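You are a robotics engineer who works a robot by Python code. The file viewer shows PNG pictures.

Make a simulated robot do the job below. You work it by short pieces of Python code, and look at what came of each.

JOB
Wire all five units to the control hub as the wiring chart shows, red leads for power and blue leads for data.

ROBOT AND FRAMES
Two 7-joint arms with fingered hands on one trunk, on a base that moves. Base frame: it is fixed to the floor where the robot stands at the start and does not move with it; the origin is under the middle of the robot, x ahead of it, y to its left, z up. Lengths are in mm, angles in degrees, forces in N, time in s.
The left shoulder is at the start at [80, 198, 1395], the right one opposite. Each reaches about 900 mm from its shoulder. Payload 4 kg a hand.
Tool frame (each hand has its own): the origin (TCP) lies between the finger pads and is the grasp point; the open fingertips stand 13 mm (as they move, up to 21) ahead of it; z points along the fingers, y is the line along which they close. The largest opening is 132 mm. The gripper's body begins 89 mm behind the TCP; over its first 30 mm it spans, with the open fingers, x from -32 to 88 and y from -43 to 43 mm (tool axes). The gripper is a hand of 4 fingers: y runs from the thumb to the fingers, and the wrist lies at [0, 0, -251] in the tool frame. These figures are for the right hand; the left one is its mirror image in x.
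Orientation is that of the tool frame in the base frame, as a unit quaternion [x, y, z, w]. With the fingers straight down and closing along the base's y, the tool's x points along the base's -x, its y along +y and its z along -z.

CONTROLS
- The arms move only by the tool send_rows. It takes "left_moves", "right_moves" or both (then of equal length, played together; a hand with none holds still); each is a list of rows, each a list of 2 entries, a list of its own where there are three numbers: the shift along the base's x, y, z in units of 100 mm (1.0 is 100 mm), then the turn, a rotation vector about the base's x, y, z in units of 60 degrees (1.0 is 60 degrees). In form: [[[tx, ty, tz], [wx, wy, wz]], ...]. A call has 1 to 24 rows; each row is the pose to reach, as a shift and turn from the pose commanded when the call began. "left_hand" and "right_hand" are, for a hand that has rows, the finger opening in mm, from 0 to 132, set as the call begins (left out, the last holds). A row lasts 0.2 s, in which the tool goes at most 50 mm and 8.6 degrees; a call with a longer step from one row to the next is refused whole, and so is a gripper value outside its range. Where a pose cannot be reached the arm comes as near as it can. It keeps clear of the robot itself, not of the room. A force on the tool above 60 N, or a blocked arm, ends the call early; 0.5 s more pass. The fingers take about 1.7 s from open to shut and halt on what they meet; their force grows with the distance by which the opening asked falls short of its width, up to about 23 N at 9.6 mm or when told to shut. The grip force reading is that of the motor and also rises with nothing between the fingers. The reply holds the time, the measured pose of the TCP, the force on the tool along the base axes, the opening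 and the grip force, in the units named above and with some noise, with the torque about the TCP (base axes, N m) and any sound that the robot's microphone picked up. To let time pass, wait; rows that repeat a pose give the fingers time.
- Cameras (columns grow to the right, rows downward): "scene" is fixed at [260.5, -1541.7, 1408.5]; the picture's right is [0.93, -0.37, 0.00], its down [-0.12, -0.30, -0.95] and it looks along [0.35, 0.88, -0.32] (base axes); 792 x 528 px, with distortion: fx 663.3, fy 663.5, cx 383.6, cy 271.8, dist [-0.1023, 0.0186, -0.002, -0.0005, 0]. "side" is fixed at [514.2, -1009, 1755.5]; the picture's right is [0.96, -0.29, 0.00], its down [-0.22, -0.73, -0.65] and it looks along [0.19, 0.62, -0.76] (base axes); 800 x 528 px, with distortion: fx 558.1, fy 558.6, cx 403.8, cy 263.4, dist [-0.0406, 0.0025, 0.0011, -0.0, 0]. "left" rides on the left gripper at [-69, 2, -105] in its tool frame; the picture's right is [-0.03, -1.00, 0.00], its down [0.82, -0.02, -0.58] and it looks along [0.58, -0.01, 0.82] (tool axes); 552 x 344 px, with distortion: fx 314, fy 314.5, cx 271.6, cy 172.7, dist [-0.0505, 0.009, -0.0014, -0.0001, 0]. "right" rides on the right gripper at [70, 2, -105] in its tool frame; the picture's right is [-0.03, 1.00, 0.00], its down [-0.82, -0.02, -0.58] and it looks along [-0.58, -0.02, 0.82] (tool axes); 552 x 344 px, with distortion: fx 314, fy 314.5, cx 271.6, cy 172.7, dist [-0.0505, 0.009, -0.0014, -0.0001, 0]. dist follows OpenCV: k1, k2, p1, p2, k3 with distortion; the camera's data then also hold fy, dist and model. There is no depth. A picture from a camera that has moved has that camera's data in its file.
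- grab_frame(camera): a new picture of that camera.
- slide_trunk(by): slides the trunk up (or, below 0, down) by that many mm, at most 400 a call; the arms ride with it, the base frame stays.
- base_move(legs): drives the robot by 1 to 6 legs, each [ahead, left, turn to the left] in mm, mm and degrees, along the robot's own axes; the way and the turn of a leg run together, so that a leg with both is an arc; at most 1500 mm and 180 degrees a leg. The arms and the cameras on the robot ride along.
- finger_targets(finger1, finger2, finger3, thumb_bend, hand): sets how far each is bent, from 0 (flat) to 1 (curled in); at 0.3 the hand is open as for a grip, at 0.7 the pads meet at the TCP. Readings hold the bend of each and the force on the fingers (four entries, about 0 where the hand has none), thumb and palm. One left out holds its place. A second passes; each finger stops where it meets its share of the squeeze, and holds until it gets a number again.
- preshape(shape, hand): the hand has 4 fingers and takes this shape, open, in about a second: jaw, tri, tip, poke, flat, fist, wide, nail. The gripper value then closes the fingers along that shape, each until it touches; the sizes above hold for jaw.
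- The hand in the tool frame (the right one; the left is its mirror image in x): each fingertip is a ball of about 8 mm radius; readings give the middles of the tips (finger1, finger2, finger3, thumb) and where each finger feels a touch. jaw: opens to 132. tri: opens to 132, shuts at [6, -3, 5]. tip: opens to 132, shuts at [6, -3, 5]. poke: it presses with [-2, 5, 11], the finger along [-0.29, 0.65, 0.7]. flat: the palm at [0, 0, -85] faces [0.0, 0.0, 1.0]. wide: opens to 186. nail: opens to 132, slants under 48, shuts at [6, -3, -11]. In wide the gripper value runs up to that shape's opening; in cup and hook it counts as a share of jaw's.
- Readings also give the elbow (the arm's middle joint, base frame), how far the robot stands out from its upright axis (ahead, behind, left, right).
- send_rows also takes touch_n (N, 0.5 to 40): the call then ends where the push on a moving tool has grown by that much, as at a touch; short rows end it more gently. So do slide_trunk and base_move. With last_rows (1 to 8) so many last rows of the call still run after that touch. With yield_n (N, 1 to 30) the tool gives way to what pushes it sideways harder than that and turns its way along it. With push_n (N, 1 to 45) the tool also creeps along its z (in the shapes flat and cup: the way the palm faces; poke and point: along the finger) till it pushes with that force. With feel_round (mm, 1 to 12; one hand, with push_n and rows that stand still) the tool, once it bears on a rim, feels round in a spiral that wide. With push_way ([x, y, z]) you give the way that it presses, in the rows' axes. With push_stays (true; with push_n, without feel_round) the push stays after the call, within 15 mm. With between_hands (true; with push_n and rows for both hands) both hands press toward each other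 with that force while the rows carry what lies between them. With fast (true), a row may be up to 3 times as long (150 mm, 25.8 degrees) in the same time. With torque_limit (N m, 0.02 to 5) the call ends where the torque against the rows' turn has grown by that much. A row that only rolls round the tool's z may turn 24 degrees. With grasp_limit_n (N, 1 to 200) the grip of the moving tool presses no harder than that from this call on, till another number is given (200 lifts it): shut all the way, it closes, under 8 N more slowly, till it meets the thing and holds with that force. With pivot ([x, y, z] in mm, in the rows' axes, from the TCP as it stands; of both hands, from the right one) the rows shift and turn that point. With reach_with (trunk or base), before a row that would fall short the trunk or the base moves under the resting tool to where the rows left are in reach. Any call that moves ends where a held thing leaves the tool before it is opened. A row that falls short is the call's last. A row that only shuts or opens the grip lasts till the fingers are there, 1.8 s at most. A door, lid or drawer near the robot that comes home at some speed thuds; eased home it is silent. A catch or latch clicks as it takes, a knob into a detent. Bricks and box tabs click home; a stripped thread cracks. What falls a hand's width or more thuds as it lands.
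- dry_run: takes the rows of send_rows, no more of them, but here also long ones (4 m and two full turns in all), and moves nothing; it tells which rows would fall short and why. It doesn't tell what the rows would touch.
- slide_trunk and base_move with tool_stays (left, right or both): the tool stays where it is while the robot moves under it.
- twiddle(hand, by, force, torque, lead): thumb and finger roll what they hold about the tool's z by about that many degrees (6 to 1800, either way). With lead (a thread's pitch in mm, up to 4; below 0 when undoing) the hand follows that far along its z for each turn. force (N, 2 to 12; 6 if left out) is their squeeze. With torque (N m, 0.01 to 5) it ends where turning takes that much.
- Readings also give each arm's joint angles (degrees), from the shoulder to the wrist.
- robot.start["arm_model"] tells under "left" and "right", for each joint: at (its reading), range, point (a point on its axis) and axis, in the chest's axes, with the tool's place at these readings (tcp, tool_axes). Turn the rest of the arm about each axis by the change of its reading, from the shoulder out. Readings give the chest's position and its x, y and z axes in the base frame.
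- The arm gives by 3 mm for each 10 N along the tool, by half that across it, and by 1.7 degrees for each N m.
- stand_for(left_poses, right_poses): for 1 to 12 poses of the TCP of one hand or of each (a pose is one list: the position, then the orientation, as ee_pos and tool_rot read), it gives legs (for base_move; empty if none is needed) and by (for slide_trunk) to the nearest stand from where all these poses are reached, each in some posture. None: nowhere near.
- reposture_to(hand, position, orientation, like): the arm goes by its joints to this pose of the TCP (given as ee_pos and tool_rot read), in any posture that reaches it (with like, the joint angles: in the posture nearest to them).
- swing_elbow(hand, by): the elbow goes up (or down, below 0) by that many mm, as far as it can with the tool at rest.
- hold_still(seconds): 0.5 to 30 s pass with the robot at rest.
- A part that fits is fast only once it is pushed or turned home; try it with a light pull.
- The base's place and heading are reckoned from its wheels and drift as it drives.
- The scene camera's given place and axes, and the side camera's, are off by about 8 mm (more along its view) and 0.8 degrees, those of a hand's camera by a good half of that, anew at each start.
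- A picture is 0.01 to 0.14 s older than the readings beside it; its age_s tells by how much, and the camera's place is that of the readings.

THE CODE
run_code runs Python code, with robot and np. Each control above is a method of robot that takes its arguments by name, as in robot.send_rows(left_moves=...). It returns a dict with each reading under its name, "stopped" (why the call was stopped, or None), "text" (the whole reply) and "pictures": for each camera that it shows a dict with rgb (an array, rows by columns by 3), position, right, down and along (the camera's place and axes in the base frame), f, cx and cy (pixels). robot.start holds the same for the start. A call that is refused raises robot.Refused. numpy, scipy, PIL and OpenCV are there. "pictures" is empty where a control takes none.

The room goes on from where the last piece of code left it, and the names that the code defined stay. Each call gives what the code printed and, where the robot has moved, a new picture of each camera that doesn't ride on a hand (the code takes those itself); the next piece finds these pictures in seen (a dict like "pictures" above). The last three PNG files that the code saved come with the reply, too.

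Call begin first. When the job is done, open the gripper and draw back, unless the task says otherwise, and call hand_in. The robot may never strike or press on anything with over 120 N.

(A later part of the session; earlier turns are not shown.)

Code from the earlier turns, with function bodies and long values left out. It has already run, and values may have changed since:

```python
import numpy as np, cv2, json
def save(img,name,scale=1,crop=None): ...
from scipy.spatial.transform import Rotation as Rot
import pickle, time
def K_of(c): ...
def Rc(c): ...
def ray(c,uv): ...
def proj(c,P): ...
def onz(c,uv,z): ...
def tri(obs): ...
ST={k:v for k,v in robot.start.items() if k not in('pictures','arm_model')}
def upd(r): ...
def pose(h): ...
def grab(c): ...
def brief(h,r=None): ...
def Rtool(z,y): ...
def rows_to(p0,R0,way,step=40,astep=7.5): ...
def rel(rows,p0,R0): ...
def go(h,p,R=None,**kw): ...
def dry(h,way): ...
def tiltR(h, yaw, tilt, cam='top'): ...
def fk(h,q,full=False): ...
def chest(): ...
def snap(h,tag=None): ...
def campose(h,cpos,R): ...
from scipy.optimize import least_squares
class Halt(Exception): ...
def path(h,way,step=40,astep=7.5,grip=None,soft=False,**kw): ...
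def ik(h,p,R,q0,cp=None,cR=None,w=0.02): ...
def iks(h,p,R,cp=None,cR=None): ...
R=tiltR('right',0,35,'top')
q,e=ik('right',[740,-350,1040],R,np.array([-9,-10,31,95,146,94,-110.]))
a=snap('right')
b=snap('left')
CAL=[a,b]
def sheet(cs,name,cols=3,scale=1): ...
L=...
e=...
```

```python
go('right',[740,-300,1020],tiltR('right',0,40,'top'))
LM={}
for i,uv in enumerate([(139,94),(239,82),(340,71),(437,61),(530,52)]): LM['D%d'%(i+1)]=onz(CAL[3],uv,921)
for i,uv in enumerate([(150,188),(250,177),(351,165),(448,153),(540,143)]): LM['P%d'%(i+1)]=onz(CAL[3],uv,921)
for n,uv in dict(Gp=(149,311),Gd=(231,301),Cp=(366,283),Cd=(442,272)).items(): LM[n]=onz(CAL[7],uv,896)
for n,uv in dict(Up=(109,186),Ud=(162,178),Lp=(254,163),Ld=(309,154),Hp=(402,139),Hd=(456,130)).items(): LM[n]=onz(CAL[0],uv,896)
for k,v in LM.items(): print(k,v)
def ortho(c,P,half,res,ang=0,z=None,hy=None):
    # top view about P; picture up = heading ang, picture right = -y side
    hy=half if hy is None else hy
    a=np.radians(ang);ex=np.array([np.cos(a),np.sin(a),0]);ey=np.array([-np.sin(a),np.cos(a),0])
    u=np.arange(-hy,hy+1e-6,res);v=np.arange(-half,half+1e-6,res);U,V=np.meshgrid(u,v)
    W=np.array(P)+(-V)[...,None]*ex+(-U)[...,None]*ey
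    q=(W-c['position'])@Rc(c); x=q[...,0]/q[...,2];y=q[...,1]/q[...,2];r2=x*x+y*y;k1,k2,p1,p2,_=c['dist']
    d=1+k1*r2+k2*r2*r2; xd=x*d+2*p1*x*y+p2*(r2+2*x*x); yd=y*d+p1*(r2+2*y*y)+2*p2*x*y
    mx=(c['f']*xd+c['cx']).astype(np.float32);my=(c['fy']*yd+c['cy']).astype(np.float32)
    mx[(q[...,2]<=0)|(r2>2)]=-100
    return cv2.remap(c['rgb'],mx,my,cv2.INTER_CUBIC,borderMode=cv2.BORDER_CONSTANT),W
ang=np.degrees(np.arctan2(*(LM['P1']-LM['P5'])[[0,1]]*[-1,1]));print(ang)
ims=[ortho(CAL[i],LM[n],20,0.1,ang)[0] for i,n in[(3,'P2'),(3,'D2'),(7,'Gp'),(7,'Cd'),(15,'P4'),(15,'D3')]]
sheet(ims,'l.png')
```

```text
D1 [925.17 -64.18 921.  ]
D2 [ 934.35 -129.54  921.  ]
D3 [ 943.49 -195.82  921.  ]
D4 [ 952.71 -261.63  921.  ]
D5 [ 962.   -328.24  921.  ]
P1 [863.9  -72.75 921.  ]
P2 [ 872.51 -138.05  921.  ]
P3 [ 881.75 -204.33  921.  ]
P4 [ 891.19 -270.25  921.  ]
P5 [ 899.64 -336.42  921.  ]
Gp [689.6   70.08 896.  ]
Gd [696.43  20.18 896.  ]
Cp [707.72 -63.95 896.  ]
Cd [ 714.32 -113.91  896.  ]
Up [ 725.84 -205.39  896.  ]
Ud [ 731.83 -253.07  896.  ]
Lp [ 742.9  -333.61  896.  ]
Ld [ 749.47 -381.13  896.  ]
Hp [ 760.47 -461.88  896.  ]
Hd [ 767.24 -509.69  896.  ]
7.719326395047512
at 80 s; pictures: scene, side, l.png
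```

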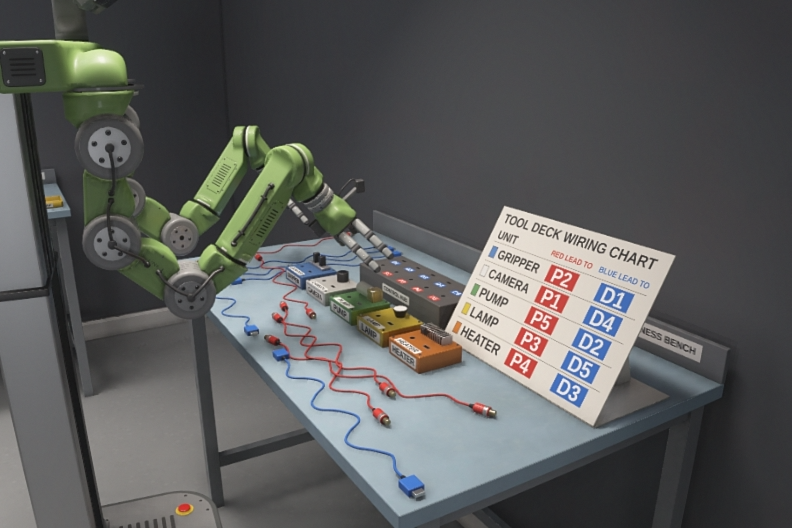

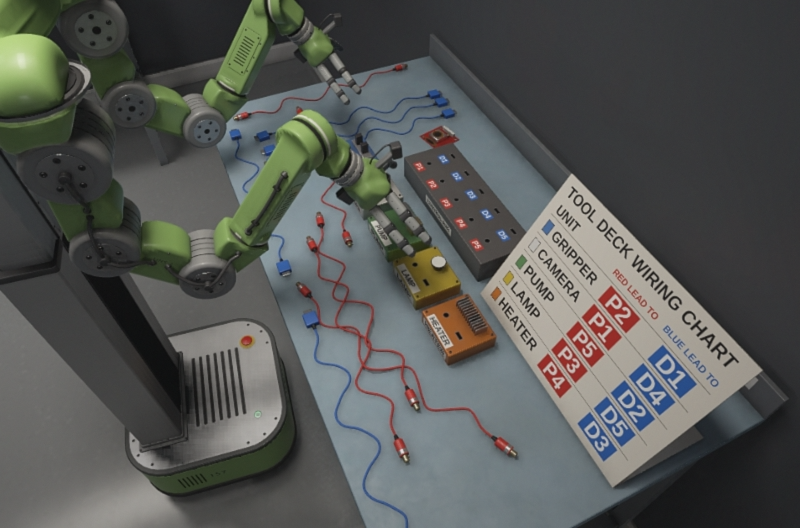

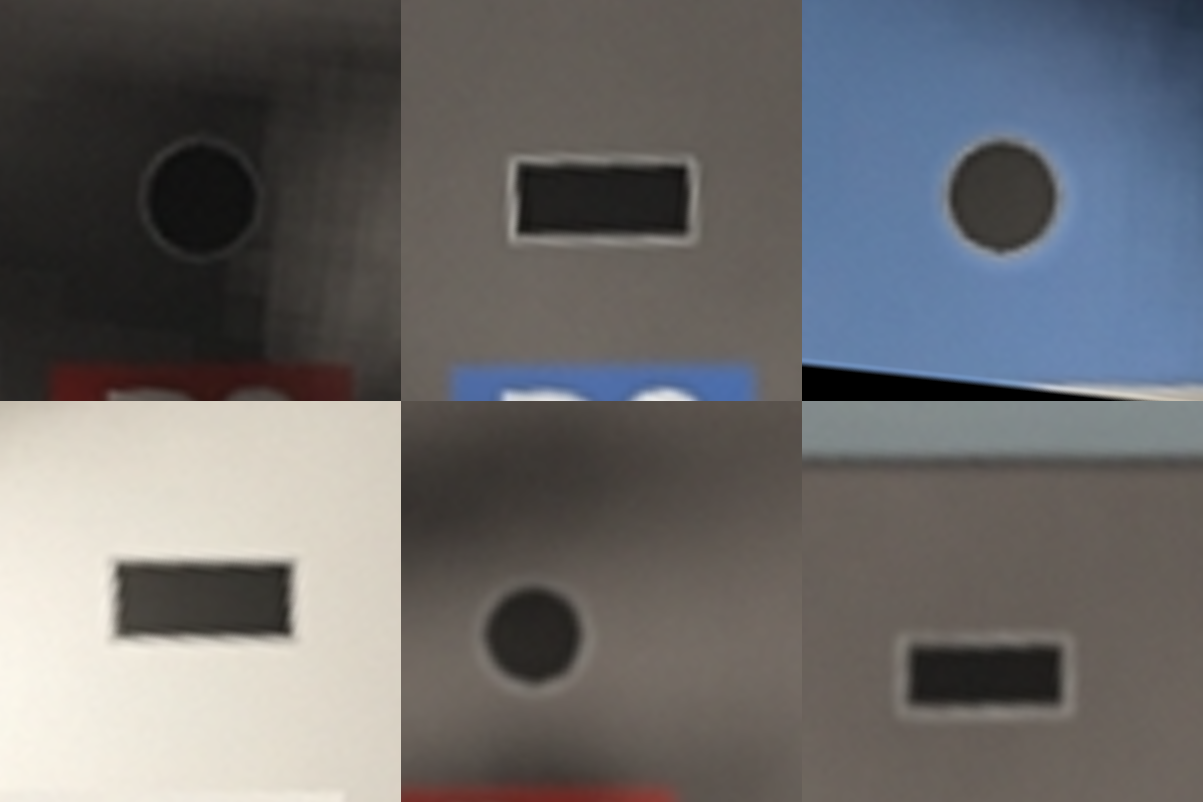

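```python
def isslot(n): return n[0]=='D' or n[-1]=='d'
def templ(slot,res):
    n=int(round(12/res)); g=np.arange(-n,n+1)*res; U,V=np.meshgrid(g,g)
    d=np.maximum(np.abs(U)-8.6,np.abs(V)-3.55) if slot else np.hypot(U,V)-5.3
    t=np.clip(d/0.8+0.5,0,1); m=(d<2.2)&(d>-3)
    return t.astype(np.float32),m.astype(np.float32)
def detect(c,n,search=12,P=None,ang=7.7):
    P=LM[n] if P is None else P
    if (P-c['position'])@c['along']<40: return None
    uv=proj(c,P)[0]
    if not(10<uv[0]<542 and 8<uv[1]<336): return None
    res=0.2; im,W=ortho(c,P,12+search,res,ang); g=im.astype(np.float32).mean(2)
    t,m=templ(isslot(n),res); tt=(t-(t*m).sum()/m.sum())*m; tt/=np.linalg.norm(tt)
    num=cv2.matchTemplate(g,tt,cv2.TM_CCORR); s1=cv2.matchTemplate(g,m,cv2.TM_CCORR); s2=cv2.matchTemplate(g*g,m,cv2.TM_CCORR)
    s=num/np.sqrt(np.maximum(s2-s1*s1/m.sum(),0)+m.sum()*4)
    i,j=np.unravel_index(s.argmax(),s.shape)
    if i in(0,s.shape[0]-1) or j in(0,s.shape[1]-1) or s[i,j]<0.72: return None
    di=0.5*(s[i-1,j]-s[i+1,j])/(s[i-1,j]-2*s[i,j]+s[i+1,j]); dj=0.5*(s[i,j-1]-s[i,j+1])/(s[i,j-1]-2*s[i,j]+s[i,j+1])
    k=t.shape[0]//2; Q=W[i+k,j+k]+di*(W[1,0]-W[0,0])+dj*(W[0,1]-W[0,0]); uv=proj(c,Q)[0]
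    if not(10<uv[0]<542 and 8<uv[1]<336): return None
    return uv,float(s[i,j]),Q
for c in CAL: c['pos0']=c['position'].copy(); c['R0']=Rc(c)
# nominal camera mount in tool frame, check
for c in CAL[:5]: print(c['hand'],c['R'].inv().apply(c['pos0']-c['tcp']),np.degrees((c['R'].inv()*Rot.from_matrix(c['R0'])).as_rotvec()))
OBS=[]
for i,c in enumerate(CAL):
    for n in LM:
        d=detect(c,n)
        if d: OBS.append((i,n,d[0],d[1]))
print(len(OBS))
names=list(LM)
def corr(c,x):
    R0=c['R0']; return c['pos0']+R0@x[:3], R0@Rot.from_rotvec(np.radians(x[3:6])).as_matrix()
def withcam(c,p,R):
    d=dict(c); d['position']=p; d['right'],d['down'],d['along']=R.T; return d
def ba(OBS,CAL):
    def f(x,out=False):
        cs=[withcam(c,*corr(c,x[:6] if c['hand']=='left' else x[6:12])) for c in CAL]; P=x[12:].reshape(-1,3); r=[]
        for i,c in enumerate(cs):
            o=[b for b in OBS if b[0]==i]
            if o: r.append((proj(c,P[[names.index(b[1]) for b in o]])-np.array([b[2] for b in o])).ravel())
        r=np.concatenate(r)
        return r if out else np.r_[r,x[:3]/10,x[6:9]/10,x[3:6]/2,x[9:12]/2]
    s=least_squares(f,np.r_[np.zeros(12),np.array([LM[n] for n in names]).ravel()],loss='soft_l1',f_scale=0.7)
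    return s.x,f(s.x,True).reshape(-1,2)
x,r=ba(OBS,CAL); print(x[:6],x[6:12]); print(np.sqrt((r**2).mean()))
for i in range(len(CAL)):
    k=[j for j,b in enumerate(OBS) if b[0]==i]; print(i,CAL[i]['hand'],len(k),r[k].mean(0),r[k].std(0))
for n,p in zip(names,x[12:].reshape(-1,3)): print(n,p,sum(b[1]==n for b in OBS))
```

```text
right [  68.18    2.01 -106.3 ] [-27.32 -27.98  88.22]
left [ -69.01    2.81 -104.29] [-27.34  28.03 -88.26]
right [  67.73    3.29 -105.71] [-27.48 -28.12  88.23]
left [ -69.37    0.59 -104.63] [-27.25  28.15 -88.26]
left [ -70.1     2.97 -105.66] [-27.54  28.13 -88.38]
109
[-0.41 -3.17 11.56 -0.17 -0.46 -0.05] [-2.05 -4.07 -2.7   0.34 -0.18 -0.03]
0.7448560074594214
0 right 7 [ 0.37 -0.35] [0.22 0.19]
1 left 6 [-0.05 -0.9 ] [0.28 0.23]
2 right 3 [-0.27  0.11] [0.08 0.18]
3 left 10 [-0.85 -0.07] [0.69 0.38]
4 left 8 [ 0.9  -0.94] [0.37 0.87]
5 left 7 [0.5  0.21] [0.29 0.22]
6 left 5 [0.12 0.52] [0.22 0.27]
7 left 5 [-0.4   0.94] [0.21 0.41]
8 left 6 [0.3  0.17] [0.28 0.22]
9 left 4 [0.08 1.11] [0.45 0.44]
10 left 6 [-0.24 -0.29] [0.15 0.12]
11 left 3 [-0.67 -0.7 ] [0.24 0.39]
12 right 5 [ 0.5  -0.38] [0.3  0.19]
13 right 4 [-0.09  0.39] [0.55 0.24]
14 right 4 [ 2.15 -0.37] [0.41 0.44]
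15 right 9 [-0.58  0.06] [0.66 0.28]
16 right 7 [0.17 0.21] [0.51 0.2 ]
17 right 6 [-0.35  1.23] [0.21 0.43]
18 right 4 [-0.58 -1.05] [0.59 0.38]
D1 [927.59 -61.05 910.57] 5
D2 [ 937.46 -127.7   907.87] 5
D3 [ 946.07 -193.04  908.61] 4
D4 [ 956.08 -260.8   906.49] 2
D5 [ 965.91 -328.85  904.82] 2
P1 [866.72 -69.88 909.89] 9
P2 [ 875.43 -135.46  910.07] 11
P3 [ 884.15 -201.45  908.84] 5
P4 [ 893.27 -267.36  908.68] 4
P5 [ 902.17 -333.11  908.98] 4
Gp [694.12  72.17 885.57] 4
Gd [701.88  22.26 886.47] 4
Cp [712.81 -61.84 885.53] 6
Cd [ 719.72 -111.51  885.79] 8
Up [ 731.31 -195.96  885.58] 7
Ud [ 738.49 -245.64  886.23] 8
Lp [ 749.79 -330.07  886.66] 7
Ld [ 756.55 -379.55  885.4 ] 5
Hp [ 768.11 -463.97  885.9 ] 5
Hd [ 774.76 -513.65  886.26] 4
at 80 s; pictures: none, as the robot has not moved
```

```python
for k in range(6):
    upd(robot.hold_still(seconds=0.5)); c=grab('left'); c2=grab('left')
    print(ST['left_ee_pos'],ST['left_tool_rot'],c['position'],c2['position'],c['along']*100,ST['left_joint angles'],ST['chest position'])
for c in CAL:
    print(c['hand'],c['R'].inv().apply(c['pos0']-c['tcp']),np.degrees((c['R'].inv()*Rot.from_matrix(c['R0'])).as_rotvec()))
```

```text
[740.7, 201.7, 998.6] [0.002, 0.953, 0.0, 0.304] [ 736.4  203.7 1123.3] [ 736.4  203.7 1123.3] [  0.2   -1.44 -99.99] [17.5, 1.2, 35.2, 104.0, 140.6, 134.3, -151.6] [176.4, -102.3, 1273.6]
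[740.7, 201.7, 998.7] [0.002, 0.953, 0.0, 0.304] [ 736.3  203.7 1123.4] [ 736.3  203.7 1123.4] [  0.22  -1.44 -99.99] [17.5, 1.2, 35.2, 104.0, 140.6, 134.3, -151.6] [176.3, -102.3, 1273.6]
[740.7, 201.7, 998.7] [0.002, 0.953, 0.0, 0.304] [ 736.3  203.7 1123.4] [ 736.3  203.7 1123.4] [  0.22  -1.44 -99.99] [17.5, 1.2, 35.2, 104.0, 140.6, 134.3, -151.6] [176.3, -102.2, 1273.6]
[740.7, 201.7, 998.7] [0.002, 0.953, 0.0, 0.304] [ 736.3  203.7 1123.4] [ 736.3  203.7 1123.4] [  0.22  -1.44 -99.99] [17.5, 1.2, 35.2, 104.0, 140.6, 134.3, -151.6] [176.3, -102.2, 1273.6]
[740.7, 201.7, 998.7] [0.002, 0.953, 0.0, 0.304] [ 736.3  203.7 1123.4] [ 736.3  203.7 1123.4] [  0.22  -1.44 -99.99] [17.5, 1.2, 35.2, 104.0, 140.6, 134.3, -151.6] [176.3, -102.3, 1273.6]
[740.7, 201.7, 998.7] [0.002, 0.953, 0.0, 0.304] [ 736.3  203.7 1123.4] [ 736.3  203.7 1123.4] [  0.22  -1.44 -99.99] [17.5, 1.2, 35.2, 104.0, 140.6, 134.3, -151.6] [176.3, -102.2, 1273.6]
right [  68.18    2.01 -106.3 ] [-27.32 -27.98  88.22]
left [ -69.01    2.81 -104.29] [-27.34  28.03 -88.26]
right [  67.73    3.29 -105.71] [-27.48 -28.12  88.23]
left [ -69.37    0.59 -104.63] [-27.25  28.15 -88.26]
left [ -70.1     2.97 -105.66] [-27.54  28.13 -88.38]
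left [ -70.13    2.28 -104.91] [-27.46  28.01 -88.31]
left [ -69.93    1.23 -104.78] [-27.28  28.15 -88.24]
left [ -70.05    1.65 -104.08] [-27.24  28.25 -88.11]
left [ -68.23    1.1  -105.63] [-27.29  27.95 -88.25]
left [ -69.17    0.61 -102.9 ] [-27.36  28.11 -88.25]
left [ -68.71    1.22 -104.32] [-27.42  27.97 -88.12]
left [ -68.78    2.13 -104.89] [-27.37  28.02 -88.28]
right [  68.24    2.45 -106.12] [-27.39 -28.06  88.31]
right [  67.56    1.74 -105.23] [-27.42 -27.93  88.06]
right [  66.97    1.55 -106.53] [-27.5  -27.88  88.37]
right [  67.29    3.25 -104.37] [-27.41 -28.09  88.27]
right [  67.52    2.66 -104.92] [-27.29 -28.15  88.33]
right [  69.37    4.59 -103.27] [-27.24 -28.22  88.47]
right [  69.52    3.04 -106.3 ] [-27.26 -28.07  88.12]
at 83 s; pictures: scene, side
```

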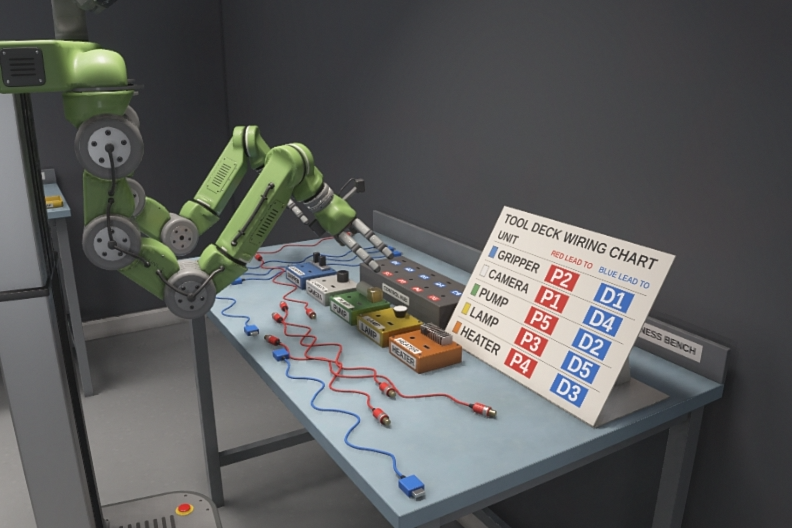

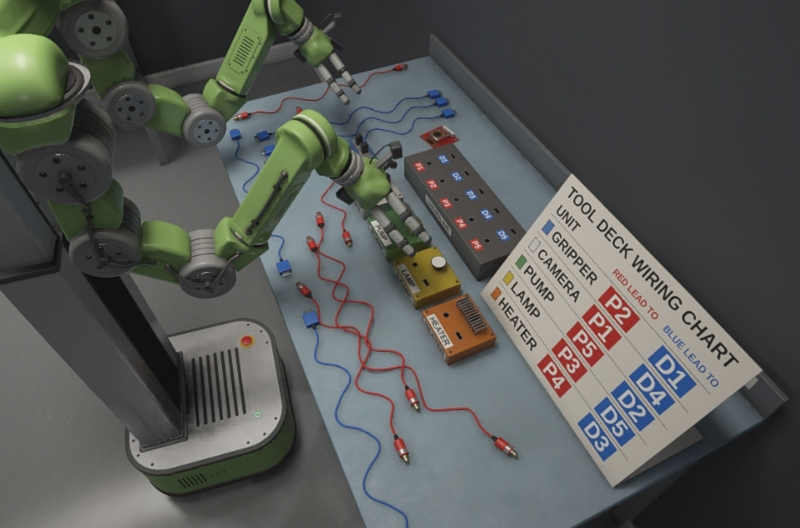

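```python
NOM={}
for h in('left','right'):
    cs=[c for c in CAL if c['hand']==h]
    NOM[h]=(np.mean([c['R'].inv().apply(c['pos0']-c['tcp']) for c in cs],0),Rot.concatenate([c['R'].inv()*Rot.from_matrix(c['R0']) for c in cs]).mean())
    print(h,NOM[h][0],NOM[h][1].as_matrix().T)
def fuse(c):
    # tool pose from both readings
    t,Q=NOM[c['hand']]; R2=Rot.from_matrix(c['R0'])*Q.inv(); R=Rot.concatenate([c['R'],R2]).mean()
    cp=0.5*(c['pos0']+c['tcp']+R.apply(t)); c['Rt']=R; c['pt']=cp-R.apply(t)
for c in CAL: fuse(c)
def camof(c,x,dx=np.zeros(6)):
    t,Q=NOM[c['hand']]; R=Rot.from_rotvec(np.radians(dx[3:]))*c['Rt']; p=c['pt']+dx[:3]
    return withcam(c,p+R.apply(t+Q.apply(x[:3])),(R*Q*Rot.from_rotvec(np.radians(x[3:6]))).as_matrix())
def model(g):
    hx,hy,hz,ha,sp,dd,ux,uy,uz,ua,us,ud=g[:12]; out={}
    ex=np.array([np.cos(np.radians(ha)),np.sin(np.radians(ha)),0]);ey=np.array([-ex[1],ex[0],0])
    for i in range(5):
        out['P%d'%(i+1)]=np.array([hx,hy,hz])-ey*sp*(i-2); out['D%d'%(i+1)]=out['P%d'%(i+1)]+ex*dd
    for i,n in enumerate(['Gp','Gd','Cp','Cd','Up','Ud','Lp','Ld','Hp','Hd']): out[n]=np.array([g[12+2*i],g[13+2*i],uz])
    return out
def ba2(OBS,CAL,x0):
    g0=np.r_[884,-201,909,7.7,66,62,0,0,886,0,0,0,np.array([LM[n][:2] for n in ['Gp','Gd','Cp','Cd','Up','Ud','Lp','Ld','Hp','Hd']]).ravel()]
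    ob=[[b for b in OBS if b[0]==i] for i in range(len(CAL))]
    def f(x,out=False):
        M=model(x[12:44]); dx=x[44:].reshape(-1,6); r=[]
        for i,c in enumerate(CAL):
            if ob[i]:
                cc=camof(c,x[:6] if c['hand']=='left' else x[6:12],dx[i]); r.append((proj(cc,[M[b[1]] for b in ob[i]])-np.array([b[2] for b in ob[i]])).ravel())
        r=np.concatenate(r)
        return r if out else np.r_[r/0.2,x[:3]/6,x[6:9]/6,x[3:6]/0.6,x[9:12]/0.6,(dx/np.array([.45,.45,.45,.07,.07,.07])).ravel(),x[[18,19,21,22,23]]]
    s=least_squares(f,np.r_[x0,g0,np.zeros(6*len(CAL))],loss='soft_l1',f_scale=2,max_nfev=25)
    cov=np.linalg.inv(s.jac.T@s.jac)
    return s.x,f(s.x,True).reshape(-1,2),np.sqrt(np.diag(cov))
XC={'left':x[:6].copy(),'right':x[6:12].copy()}
LM=dict(zip(names,x[12:].reshape(-1,3)))
OBS=[]
for i,c in enumerate(CAL):
    cc=camof(c,XC[c['hand']])
    for n in LM:
        d=detect(cc,n,search=5)
        if d: OBS.append((i,n,d[0],d[1]))
print(len(OBS))
x2,r,sg=ba2(OBS,CAL,x[:12]); print(x2[:12]);print(sg[:12]);print(x2[12:24],sg[12:24]); print(np.sqrt((r**2).mean())); print(x2[44:].reshape(-1,6))
LM=model(x2[12:44]); XC={'left':x2[:6].copy(),'right':x2[6:12].copy()}
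for n in LM: print(n,LM[n])
```

```text
left [ -69.35    1.66 -104.61] [[-0.02 -1.   -0.  ]
 [ 0.82 -0.02 -0.58]
 [ 0.58 -0.01  0.82]]
right [  68.04    2.73 -105.42] [[-0.02  1.   -0.  ]
 [-0.82 -0.02 -0.58]
 [-0.58 -0.01  0.82]]
124
[-0.86 -2.71 12.55 -0.2  -0.47 -0.06 -2.24 -3.94 -1.6   0.26 -0.33 -0.17]
[0.46 0.44 0.62 0.07 0.05 0.06 0.51 0.49 0.62 0.08 0.04 0.06]
[ 883.83 -200.16  909.24    7.87   66.     62.05    0.     -0.    885.24    0.      0.     -0.  ] [0.38 0.44 0.59 0.06 0.08 0.09 1.   1.   0.59 1.   1.   1.  ]
0.10392398191009852
[[ 0.33 -0.08 -0.1  -0.02 -0.05  0.  ]
 [ 0.67  0.32 -0.16  0.04 -0.03  0.06]
 [-0.14  0.07  0.13  0.02  0.01  0.03]
 [ 0.28  0.32 -0.11 -0.03 -0.01  0.  ]
 [ 0.34 -0.39  0.11  0.01 -0.02  0.02]
 [-0.23 -0.16  0.    0.05  0.01  0.04]
 [-0.49 -0.15  0.13 -0.02  0.03 -0.03]
 [-0.72 -0.08  0.16  0.    0.   -0.02]
 [-0.25 -0.28  0.23 -0.01  0.03  0.03]
 [-0.12 -0.42 -0.15 -0.01  0.01  0.  ]
 [-0.02  0.4  -0.5   0.   -0.01 -0.02]
 [ 0.33  0.04  0.05 -0.03 -0.01 -0.11]
 [ 0.14 -0.11 -0.1   0.01 -0.    0.06]
 [-0.11  0.37  0.04 -0.02  0.   -0.01]
 [ 0.47 -0.69  0.03 -0.03 -0.01 -0.1 ]
 [-0.23  0.45 -0.05  0.04  0.    0.04]
 [-0.13  0.    0.31 -0.02 -0.   -0.03]
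 [-0.42 -0.01  0.03  0.01  0.01  0.02]
 [ 0.29  0.33 -0.09  0.02  0.02 -0.03]]
P1 [865.75 -69.4  909.24]
D1 [927.22 -60.91 909.24]
P2 [ 874.79 -134.78  909.24]
D2 [ 936.26 -126.28  909.24]
P3 [ 883.83 -200.16  909.24]
D3 [ 945.29 -191.66  909.24]
P4 [ 892.86 -265.53  909.24]
D4 [ 954.33 -257.04  909.24]
P5 [ 901.9  -330.91  909.24]
D5 [ 963.36 -322.41  909.24]
Gp [693.62  72.51 885.24]
Gd [700.61  22.8  885.24]
Cp [712.23 -61.34 885.24]
Cd [ 719.14 -110.92  885.24]
Up [ 730.62 -195.15  885.24]
Ud [ 737.65 -244.77  885.24]
Lp [ 749.21 -329.1   885.24]
Ld [ 756.24 -378.56  885.24]
Hp [ 767.9  -462.67  885.24]
Hd [ 774.84 -512.22  885.24]
at 83 s; pictures: none, as the robot has not moved
```

```python
def snap(h,wait=0.5):
    if wait: upd(robot.hold_still(seconds=wait))
    c=grab(h); c['tcp'],c['R']=pose(h); c['hand']=h; c['time']=ST['time']; c['tips']=np.array(ST[h+'_fingertips']); c['base']=list(ST['robot x, y, heading'])
    c['pos0']=c['position'].copy(); c['R0']=Rc(c); fuse(c)
    return camof(c,XC[h])
CALc=[camof(c,XC[c['hand']],x2[44:].reshape(-1,6)[i]) for i,c in enumerate(CAL)]
pickle.dump((LM,XC,NOM),open('d/cal.pkl','wb'))
upd(robot.slide_trunk(by=80))
MS=[]
for h,p,yaw,tl in [('left',[720,330,1090],20,25),('left',[880,350,1090],20,35),('left',[640,250,1060],10,10),('left',[640,-30,1060],-15,10),('right',[680,-330,1060],0,10),('right',[690,-560,1060],-10,10),('right',[720,-740,1060],-25,15)]:
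    try: go(h,p,tiltR(h,yaw,tl,'top')); MS.append(snap(h))
    except Halt as e: print(p,e); MS.append(snap(h))
sheet(MS,'l.png')
def fmask(c):
    m=np.ones((344,552),np.uint8)*255
    cv2.fillPoly(m,[np.array([[0,130 if c['hand']=='right' else 195],[45,195],[125,344],[0,344]]),np.array([[552,120 if c['hand']=='right' else 205],[497,200],[440,344],[552,344]])],0); return m
def mosaic(cs,z=851,res=1.0,P=(730,-130),hx=330,hy=780):
    out=None
    for c in cs:
        im,W=ortho(c,[P[0],P[1],z],hx,res,0,hy=hy); d=dict(c); d['rgb']=fmask(c); m,_=ortho(d,[P[0],P[1],z],hx,res,0,hy=hy)
        sc_=np.linalg.norm(W-c['position'],axis=2)+1e5*(m<250)
        if out is None: out=im*0;best=np.full(sc_.shape,9e4)
        k=sc_<best; out[k]=im[k]; best[k]=sc_[k]
    out=out.copy()
    for X in range(100*int(np.ceil((P[0]-hx)/100)),int(P[0]+hx),100):
        v=int((P[0]+hx-X)/res); cv2.line(out,(0,v),(12,v),(255,255,0),1); cv2.putText(out,str(X),(14,v+4),0,0.4,(255,255,0))
        for Y in range(100*int(np.ceil((P[1]-hy)/100)),int(P[1]+hy),100):
            u=int((P[1]+hy-Y)/res); cv2.drawMarker(out,(u,v),(255,255,0),0,5); cv2.putText(out,str(Y),(u-14,12),0,0.4,(255,255,0))
    return out
save(mosaic(MS+[CALc[0],CALc[1],CALc[2],CALc[3]]),'m.png')
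```

```text
at 101 s; pictures: scene, side, l.png, m.png
```

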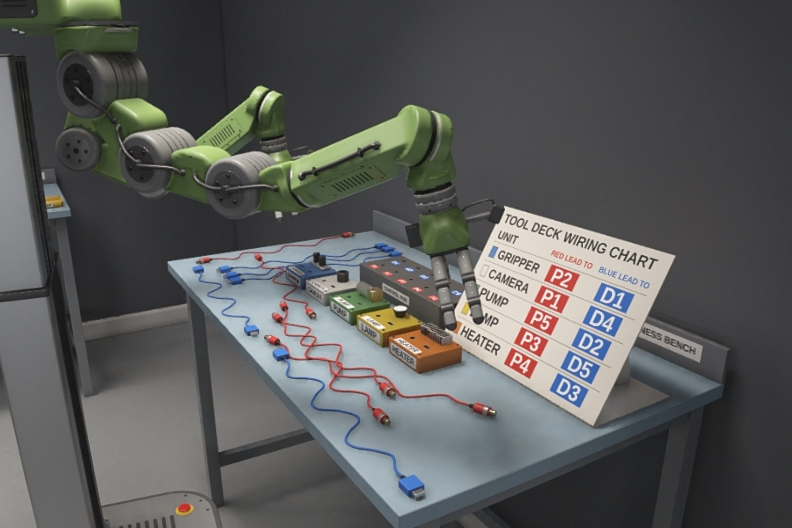

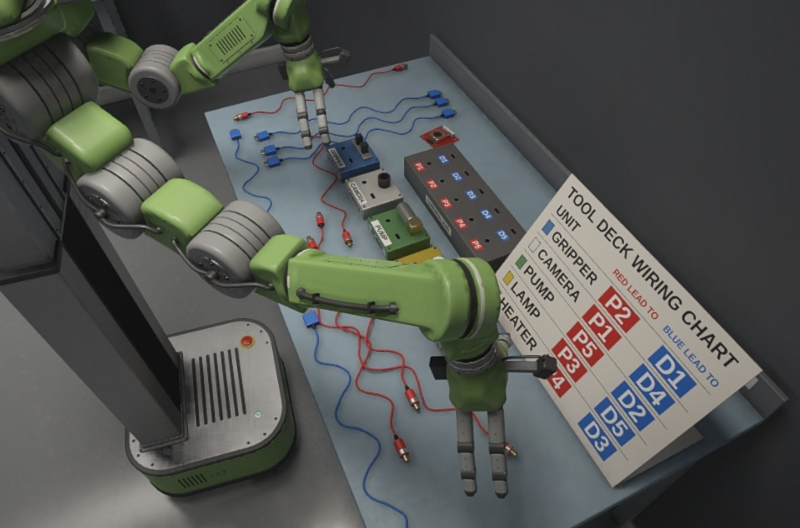

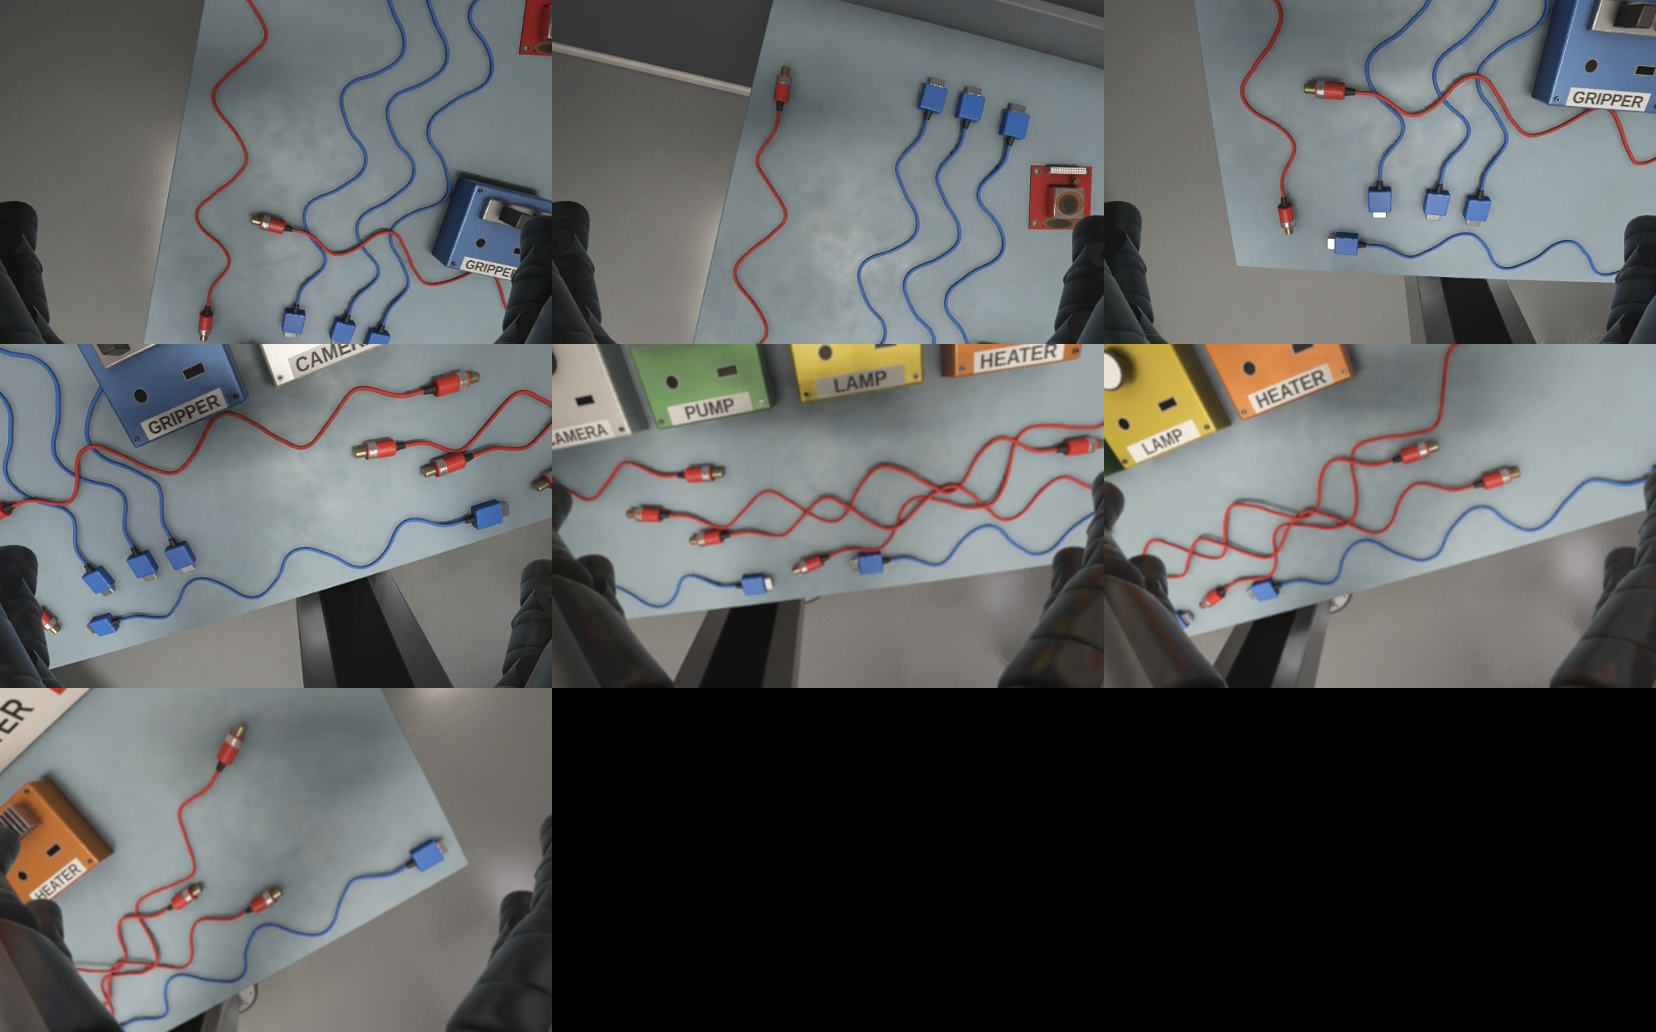

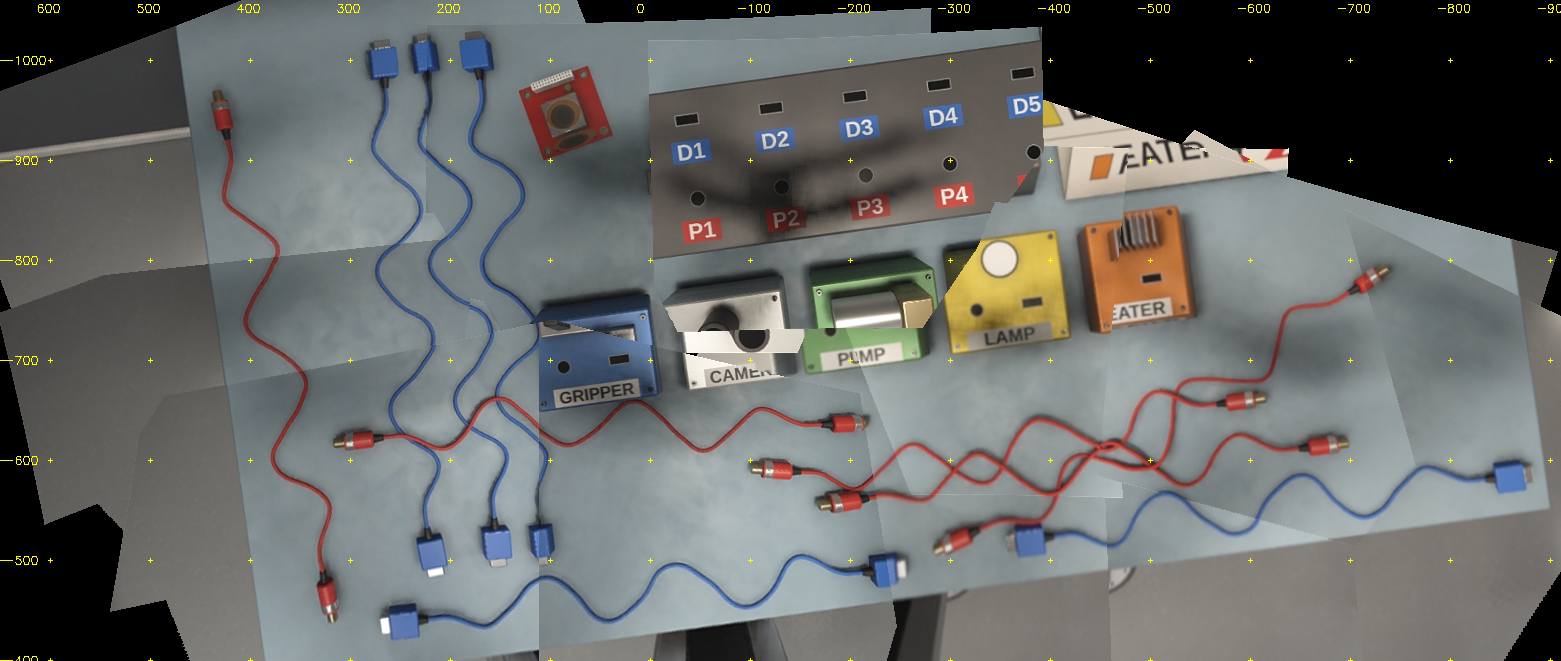

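```python
go('right',[700,-520,1060],tiltR('right',-5,25,'top'))
CU=[]
for p,yaw,tl in [([590,-120,930],0,15),([560,-140,910],0,35),([540,130,910],0,25),([570,130,910],0,5)]:
    try: go('left',p,tiltR('left',yaw,tl,'top')); CU.append(snap('left')); print(ST['left_elbow'],ST['left_joint angles'])
    except Halt as e: print(p,e); CU.append(snap('left'))
sheet(CU,'l.png',2,1.5)
```

```text
[297.8, 62.8, 1070.1] [-37.7, -14.4, 36.1, 94.2, 123.6, 130.4, -103.0]
[241.9, 111.6, 1054.9] [-55.9, -22.4, 25.0, 105.5, 117.9, 105.2, -71.2]
left t 109.6 pos [539.  114.  911.3] z [ 0.43  0.   -0.9 ] y [-0.  1. -0.] F [-0.6, -0.2, -0.5] open 183.1 ff [0.0, 0.0, 0.1, 0.0, 0.1, 0.1] J [6.5, -43.3, 27.8, 122.1, 153.0, 97.8, -125.9] stop None
["left hand out of reach, approached as far as the arm can: row 7 (row 7: the arm would meet the robot's body; short by 15.0 mm and 1.0 degrees)"]
[540, 130, 910] short by 16.1 mm 0.5 deg
[252.0, 97.6, 1079.8] [7.0, -28.6, 44.4, 96.4, 129.4, 136.6, -148.0]
at 112 s; pictures: scene, side, l.png
```

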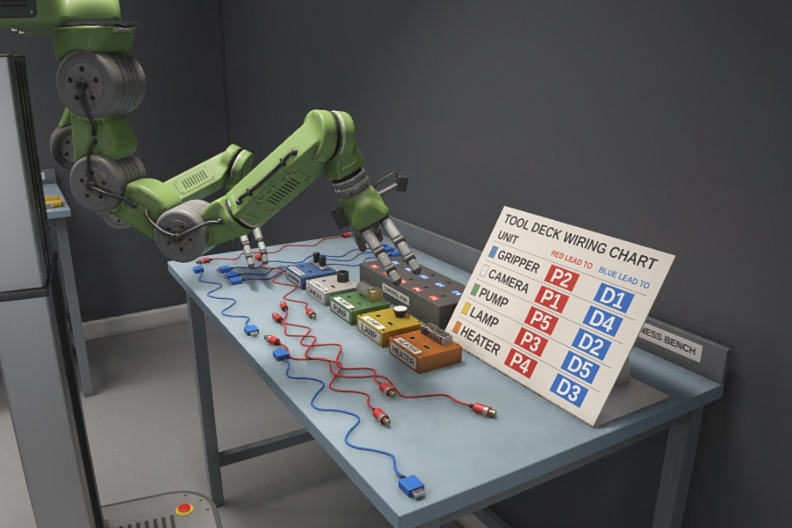

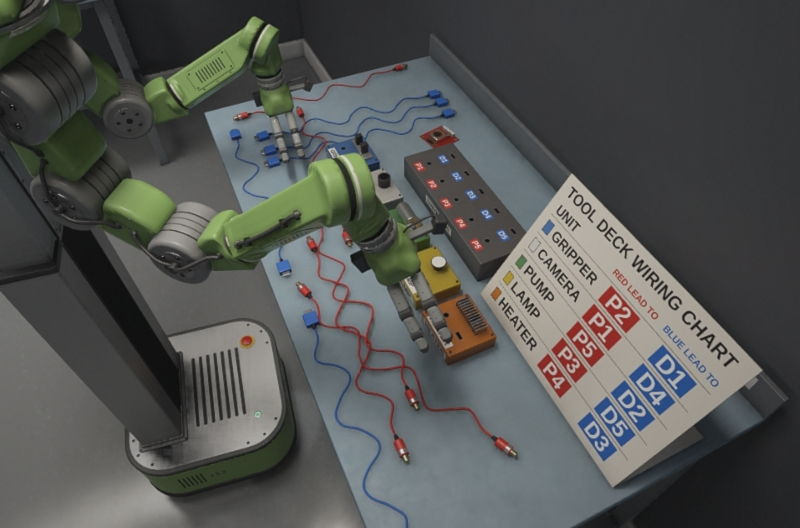

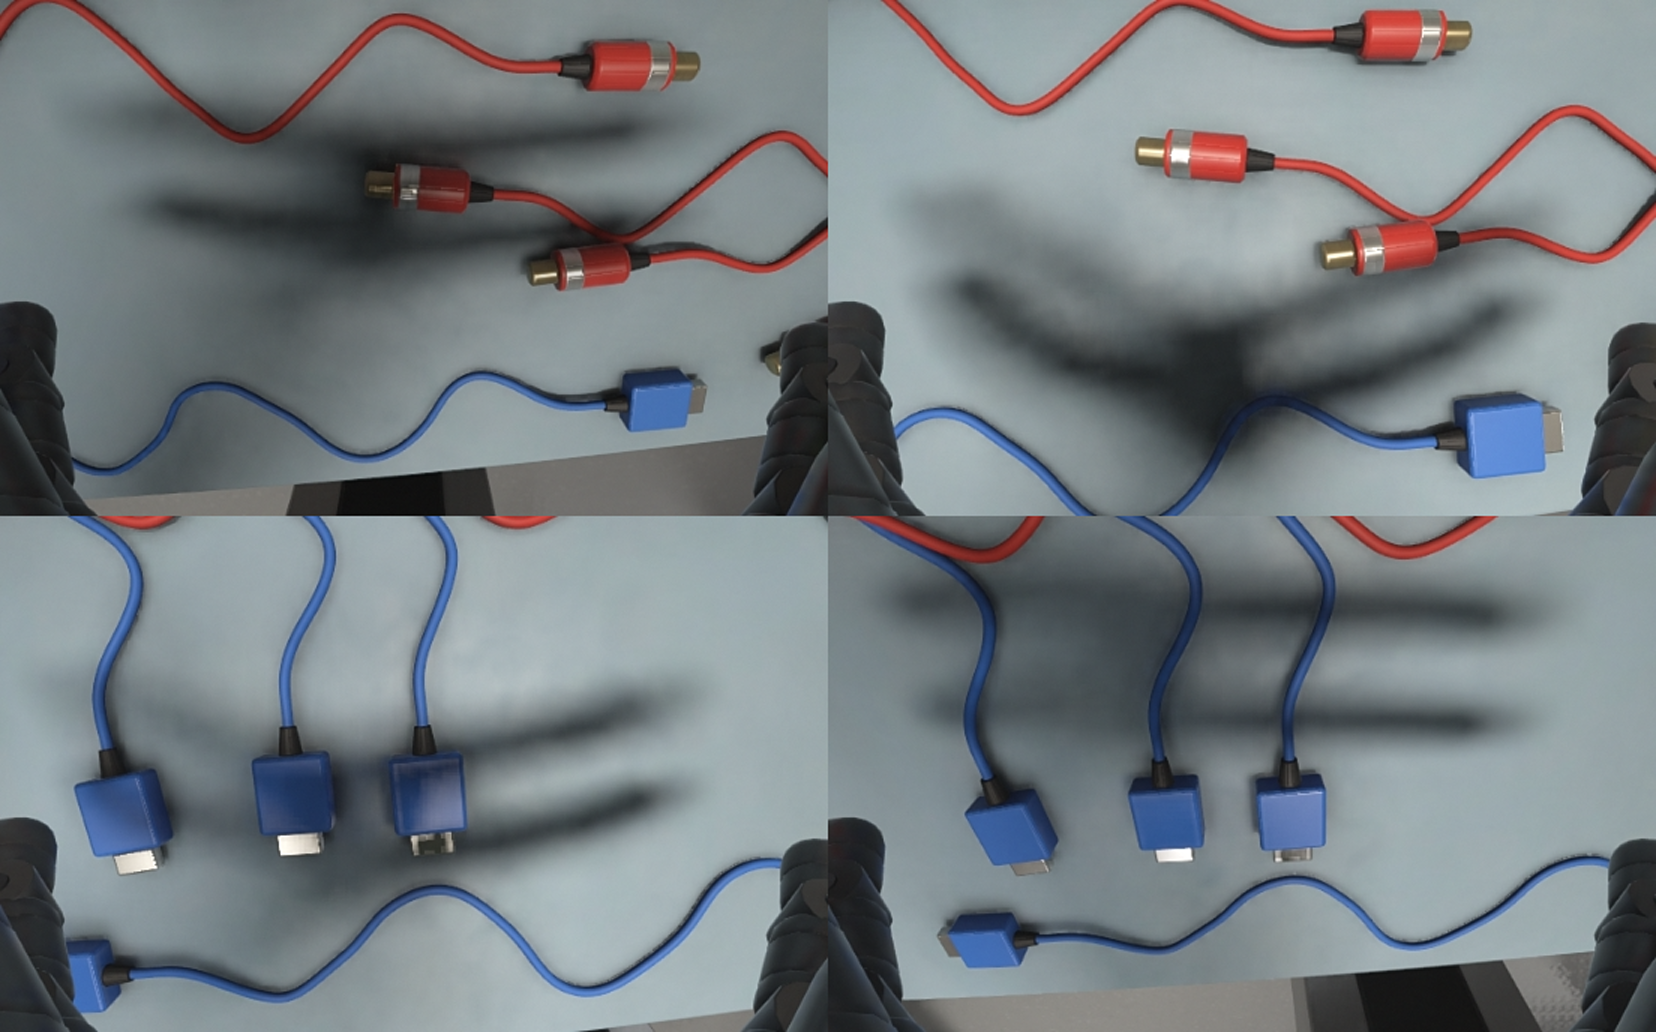

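```python
s=1.5
def U(x,y,ox=0,oy=0): return ((x-ox+0.5)/s-0.5,(y-oy+0.5)/s-0.5)
print('cable red',tri([(CU[0],U(250,138)),(CU[1],U(1018,109,828))]))
print('cable blue',tri([(CU[2],U(437,889,0,516)),(CU[3],U(1296,881,828,516))]))
print('cable blue',tri([(CU[2],U(588,992,0,516)),(CU[3],U(1418,946,828,516))]))
print('red boot end',tri([(CU[0],U(493,193)),(CU[1],U(1274,161,828))]))
print('blue boot end',tri([(CU[2],U(290,728,0,516)),(CU[3],U(1160,761,828,516))]))
print('blue top corner',tri([(CU[2],U(395,833,0,516)),(CU[3],U(1261,848,828,516))]))
def grid(im,res,step=10):
    im=im.copy(); cy,cx=im.shape[0]//2,im.shape[1]//2; k=step/res
    for i in range(-20,21):
        for j in range(-20,21):
            cv2.drawMarker(im,(int(round(cx+i*k)),int(round(cy+j*k))),(255,255,0),0,11 if i==j==0 else 4)
    return im
sheet([grid(ortho(CU[1],[591,-122,857],35,0.1)[0],0.1),grid(ortho(CU[2],[520,108,858],35,0.1)[0],0.1)],'l.png',2)
```

```text
cable red (array([609.88, -56.54, 855.5 ]), [0.66, 0.66])
cable blue (array([484.74, 103.07, 854.47]), [0.28, 0.28])
cable blue (array([439.41,  38.23, 851.35]), [1.06, 1.06])
red boot end (array([ 591.52, -148.91,  859.91]), [0.08, 0.08])
blue boot end (array([544.17, 157.9 , 856.32]), [0.44, 0.44])
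blue top corner (array([508.45, 119.63, 861.3 ]), [0.02, 0.02])
at 112 s; pictures: l.png
```

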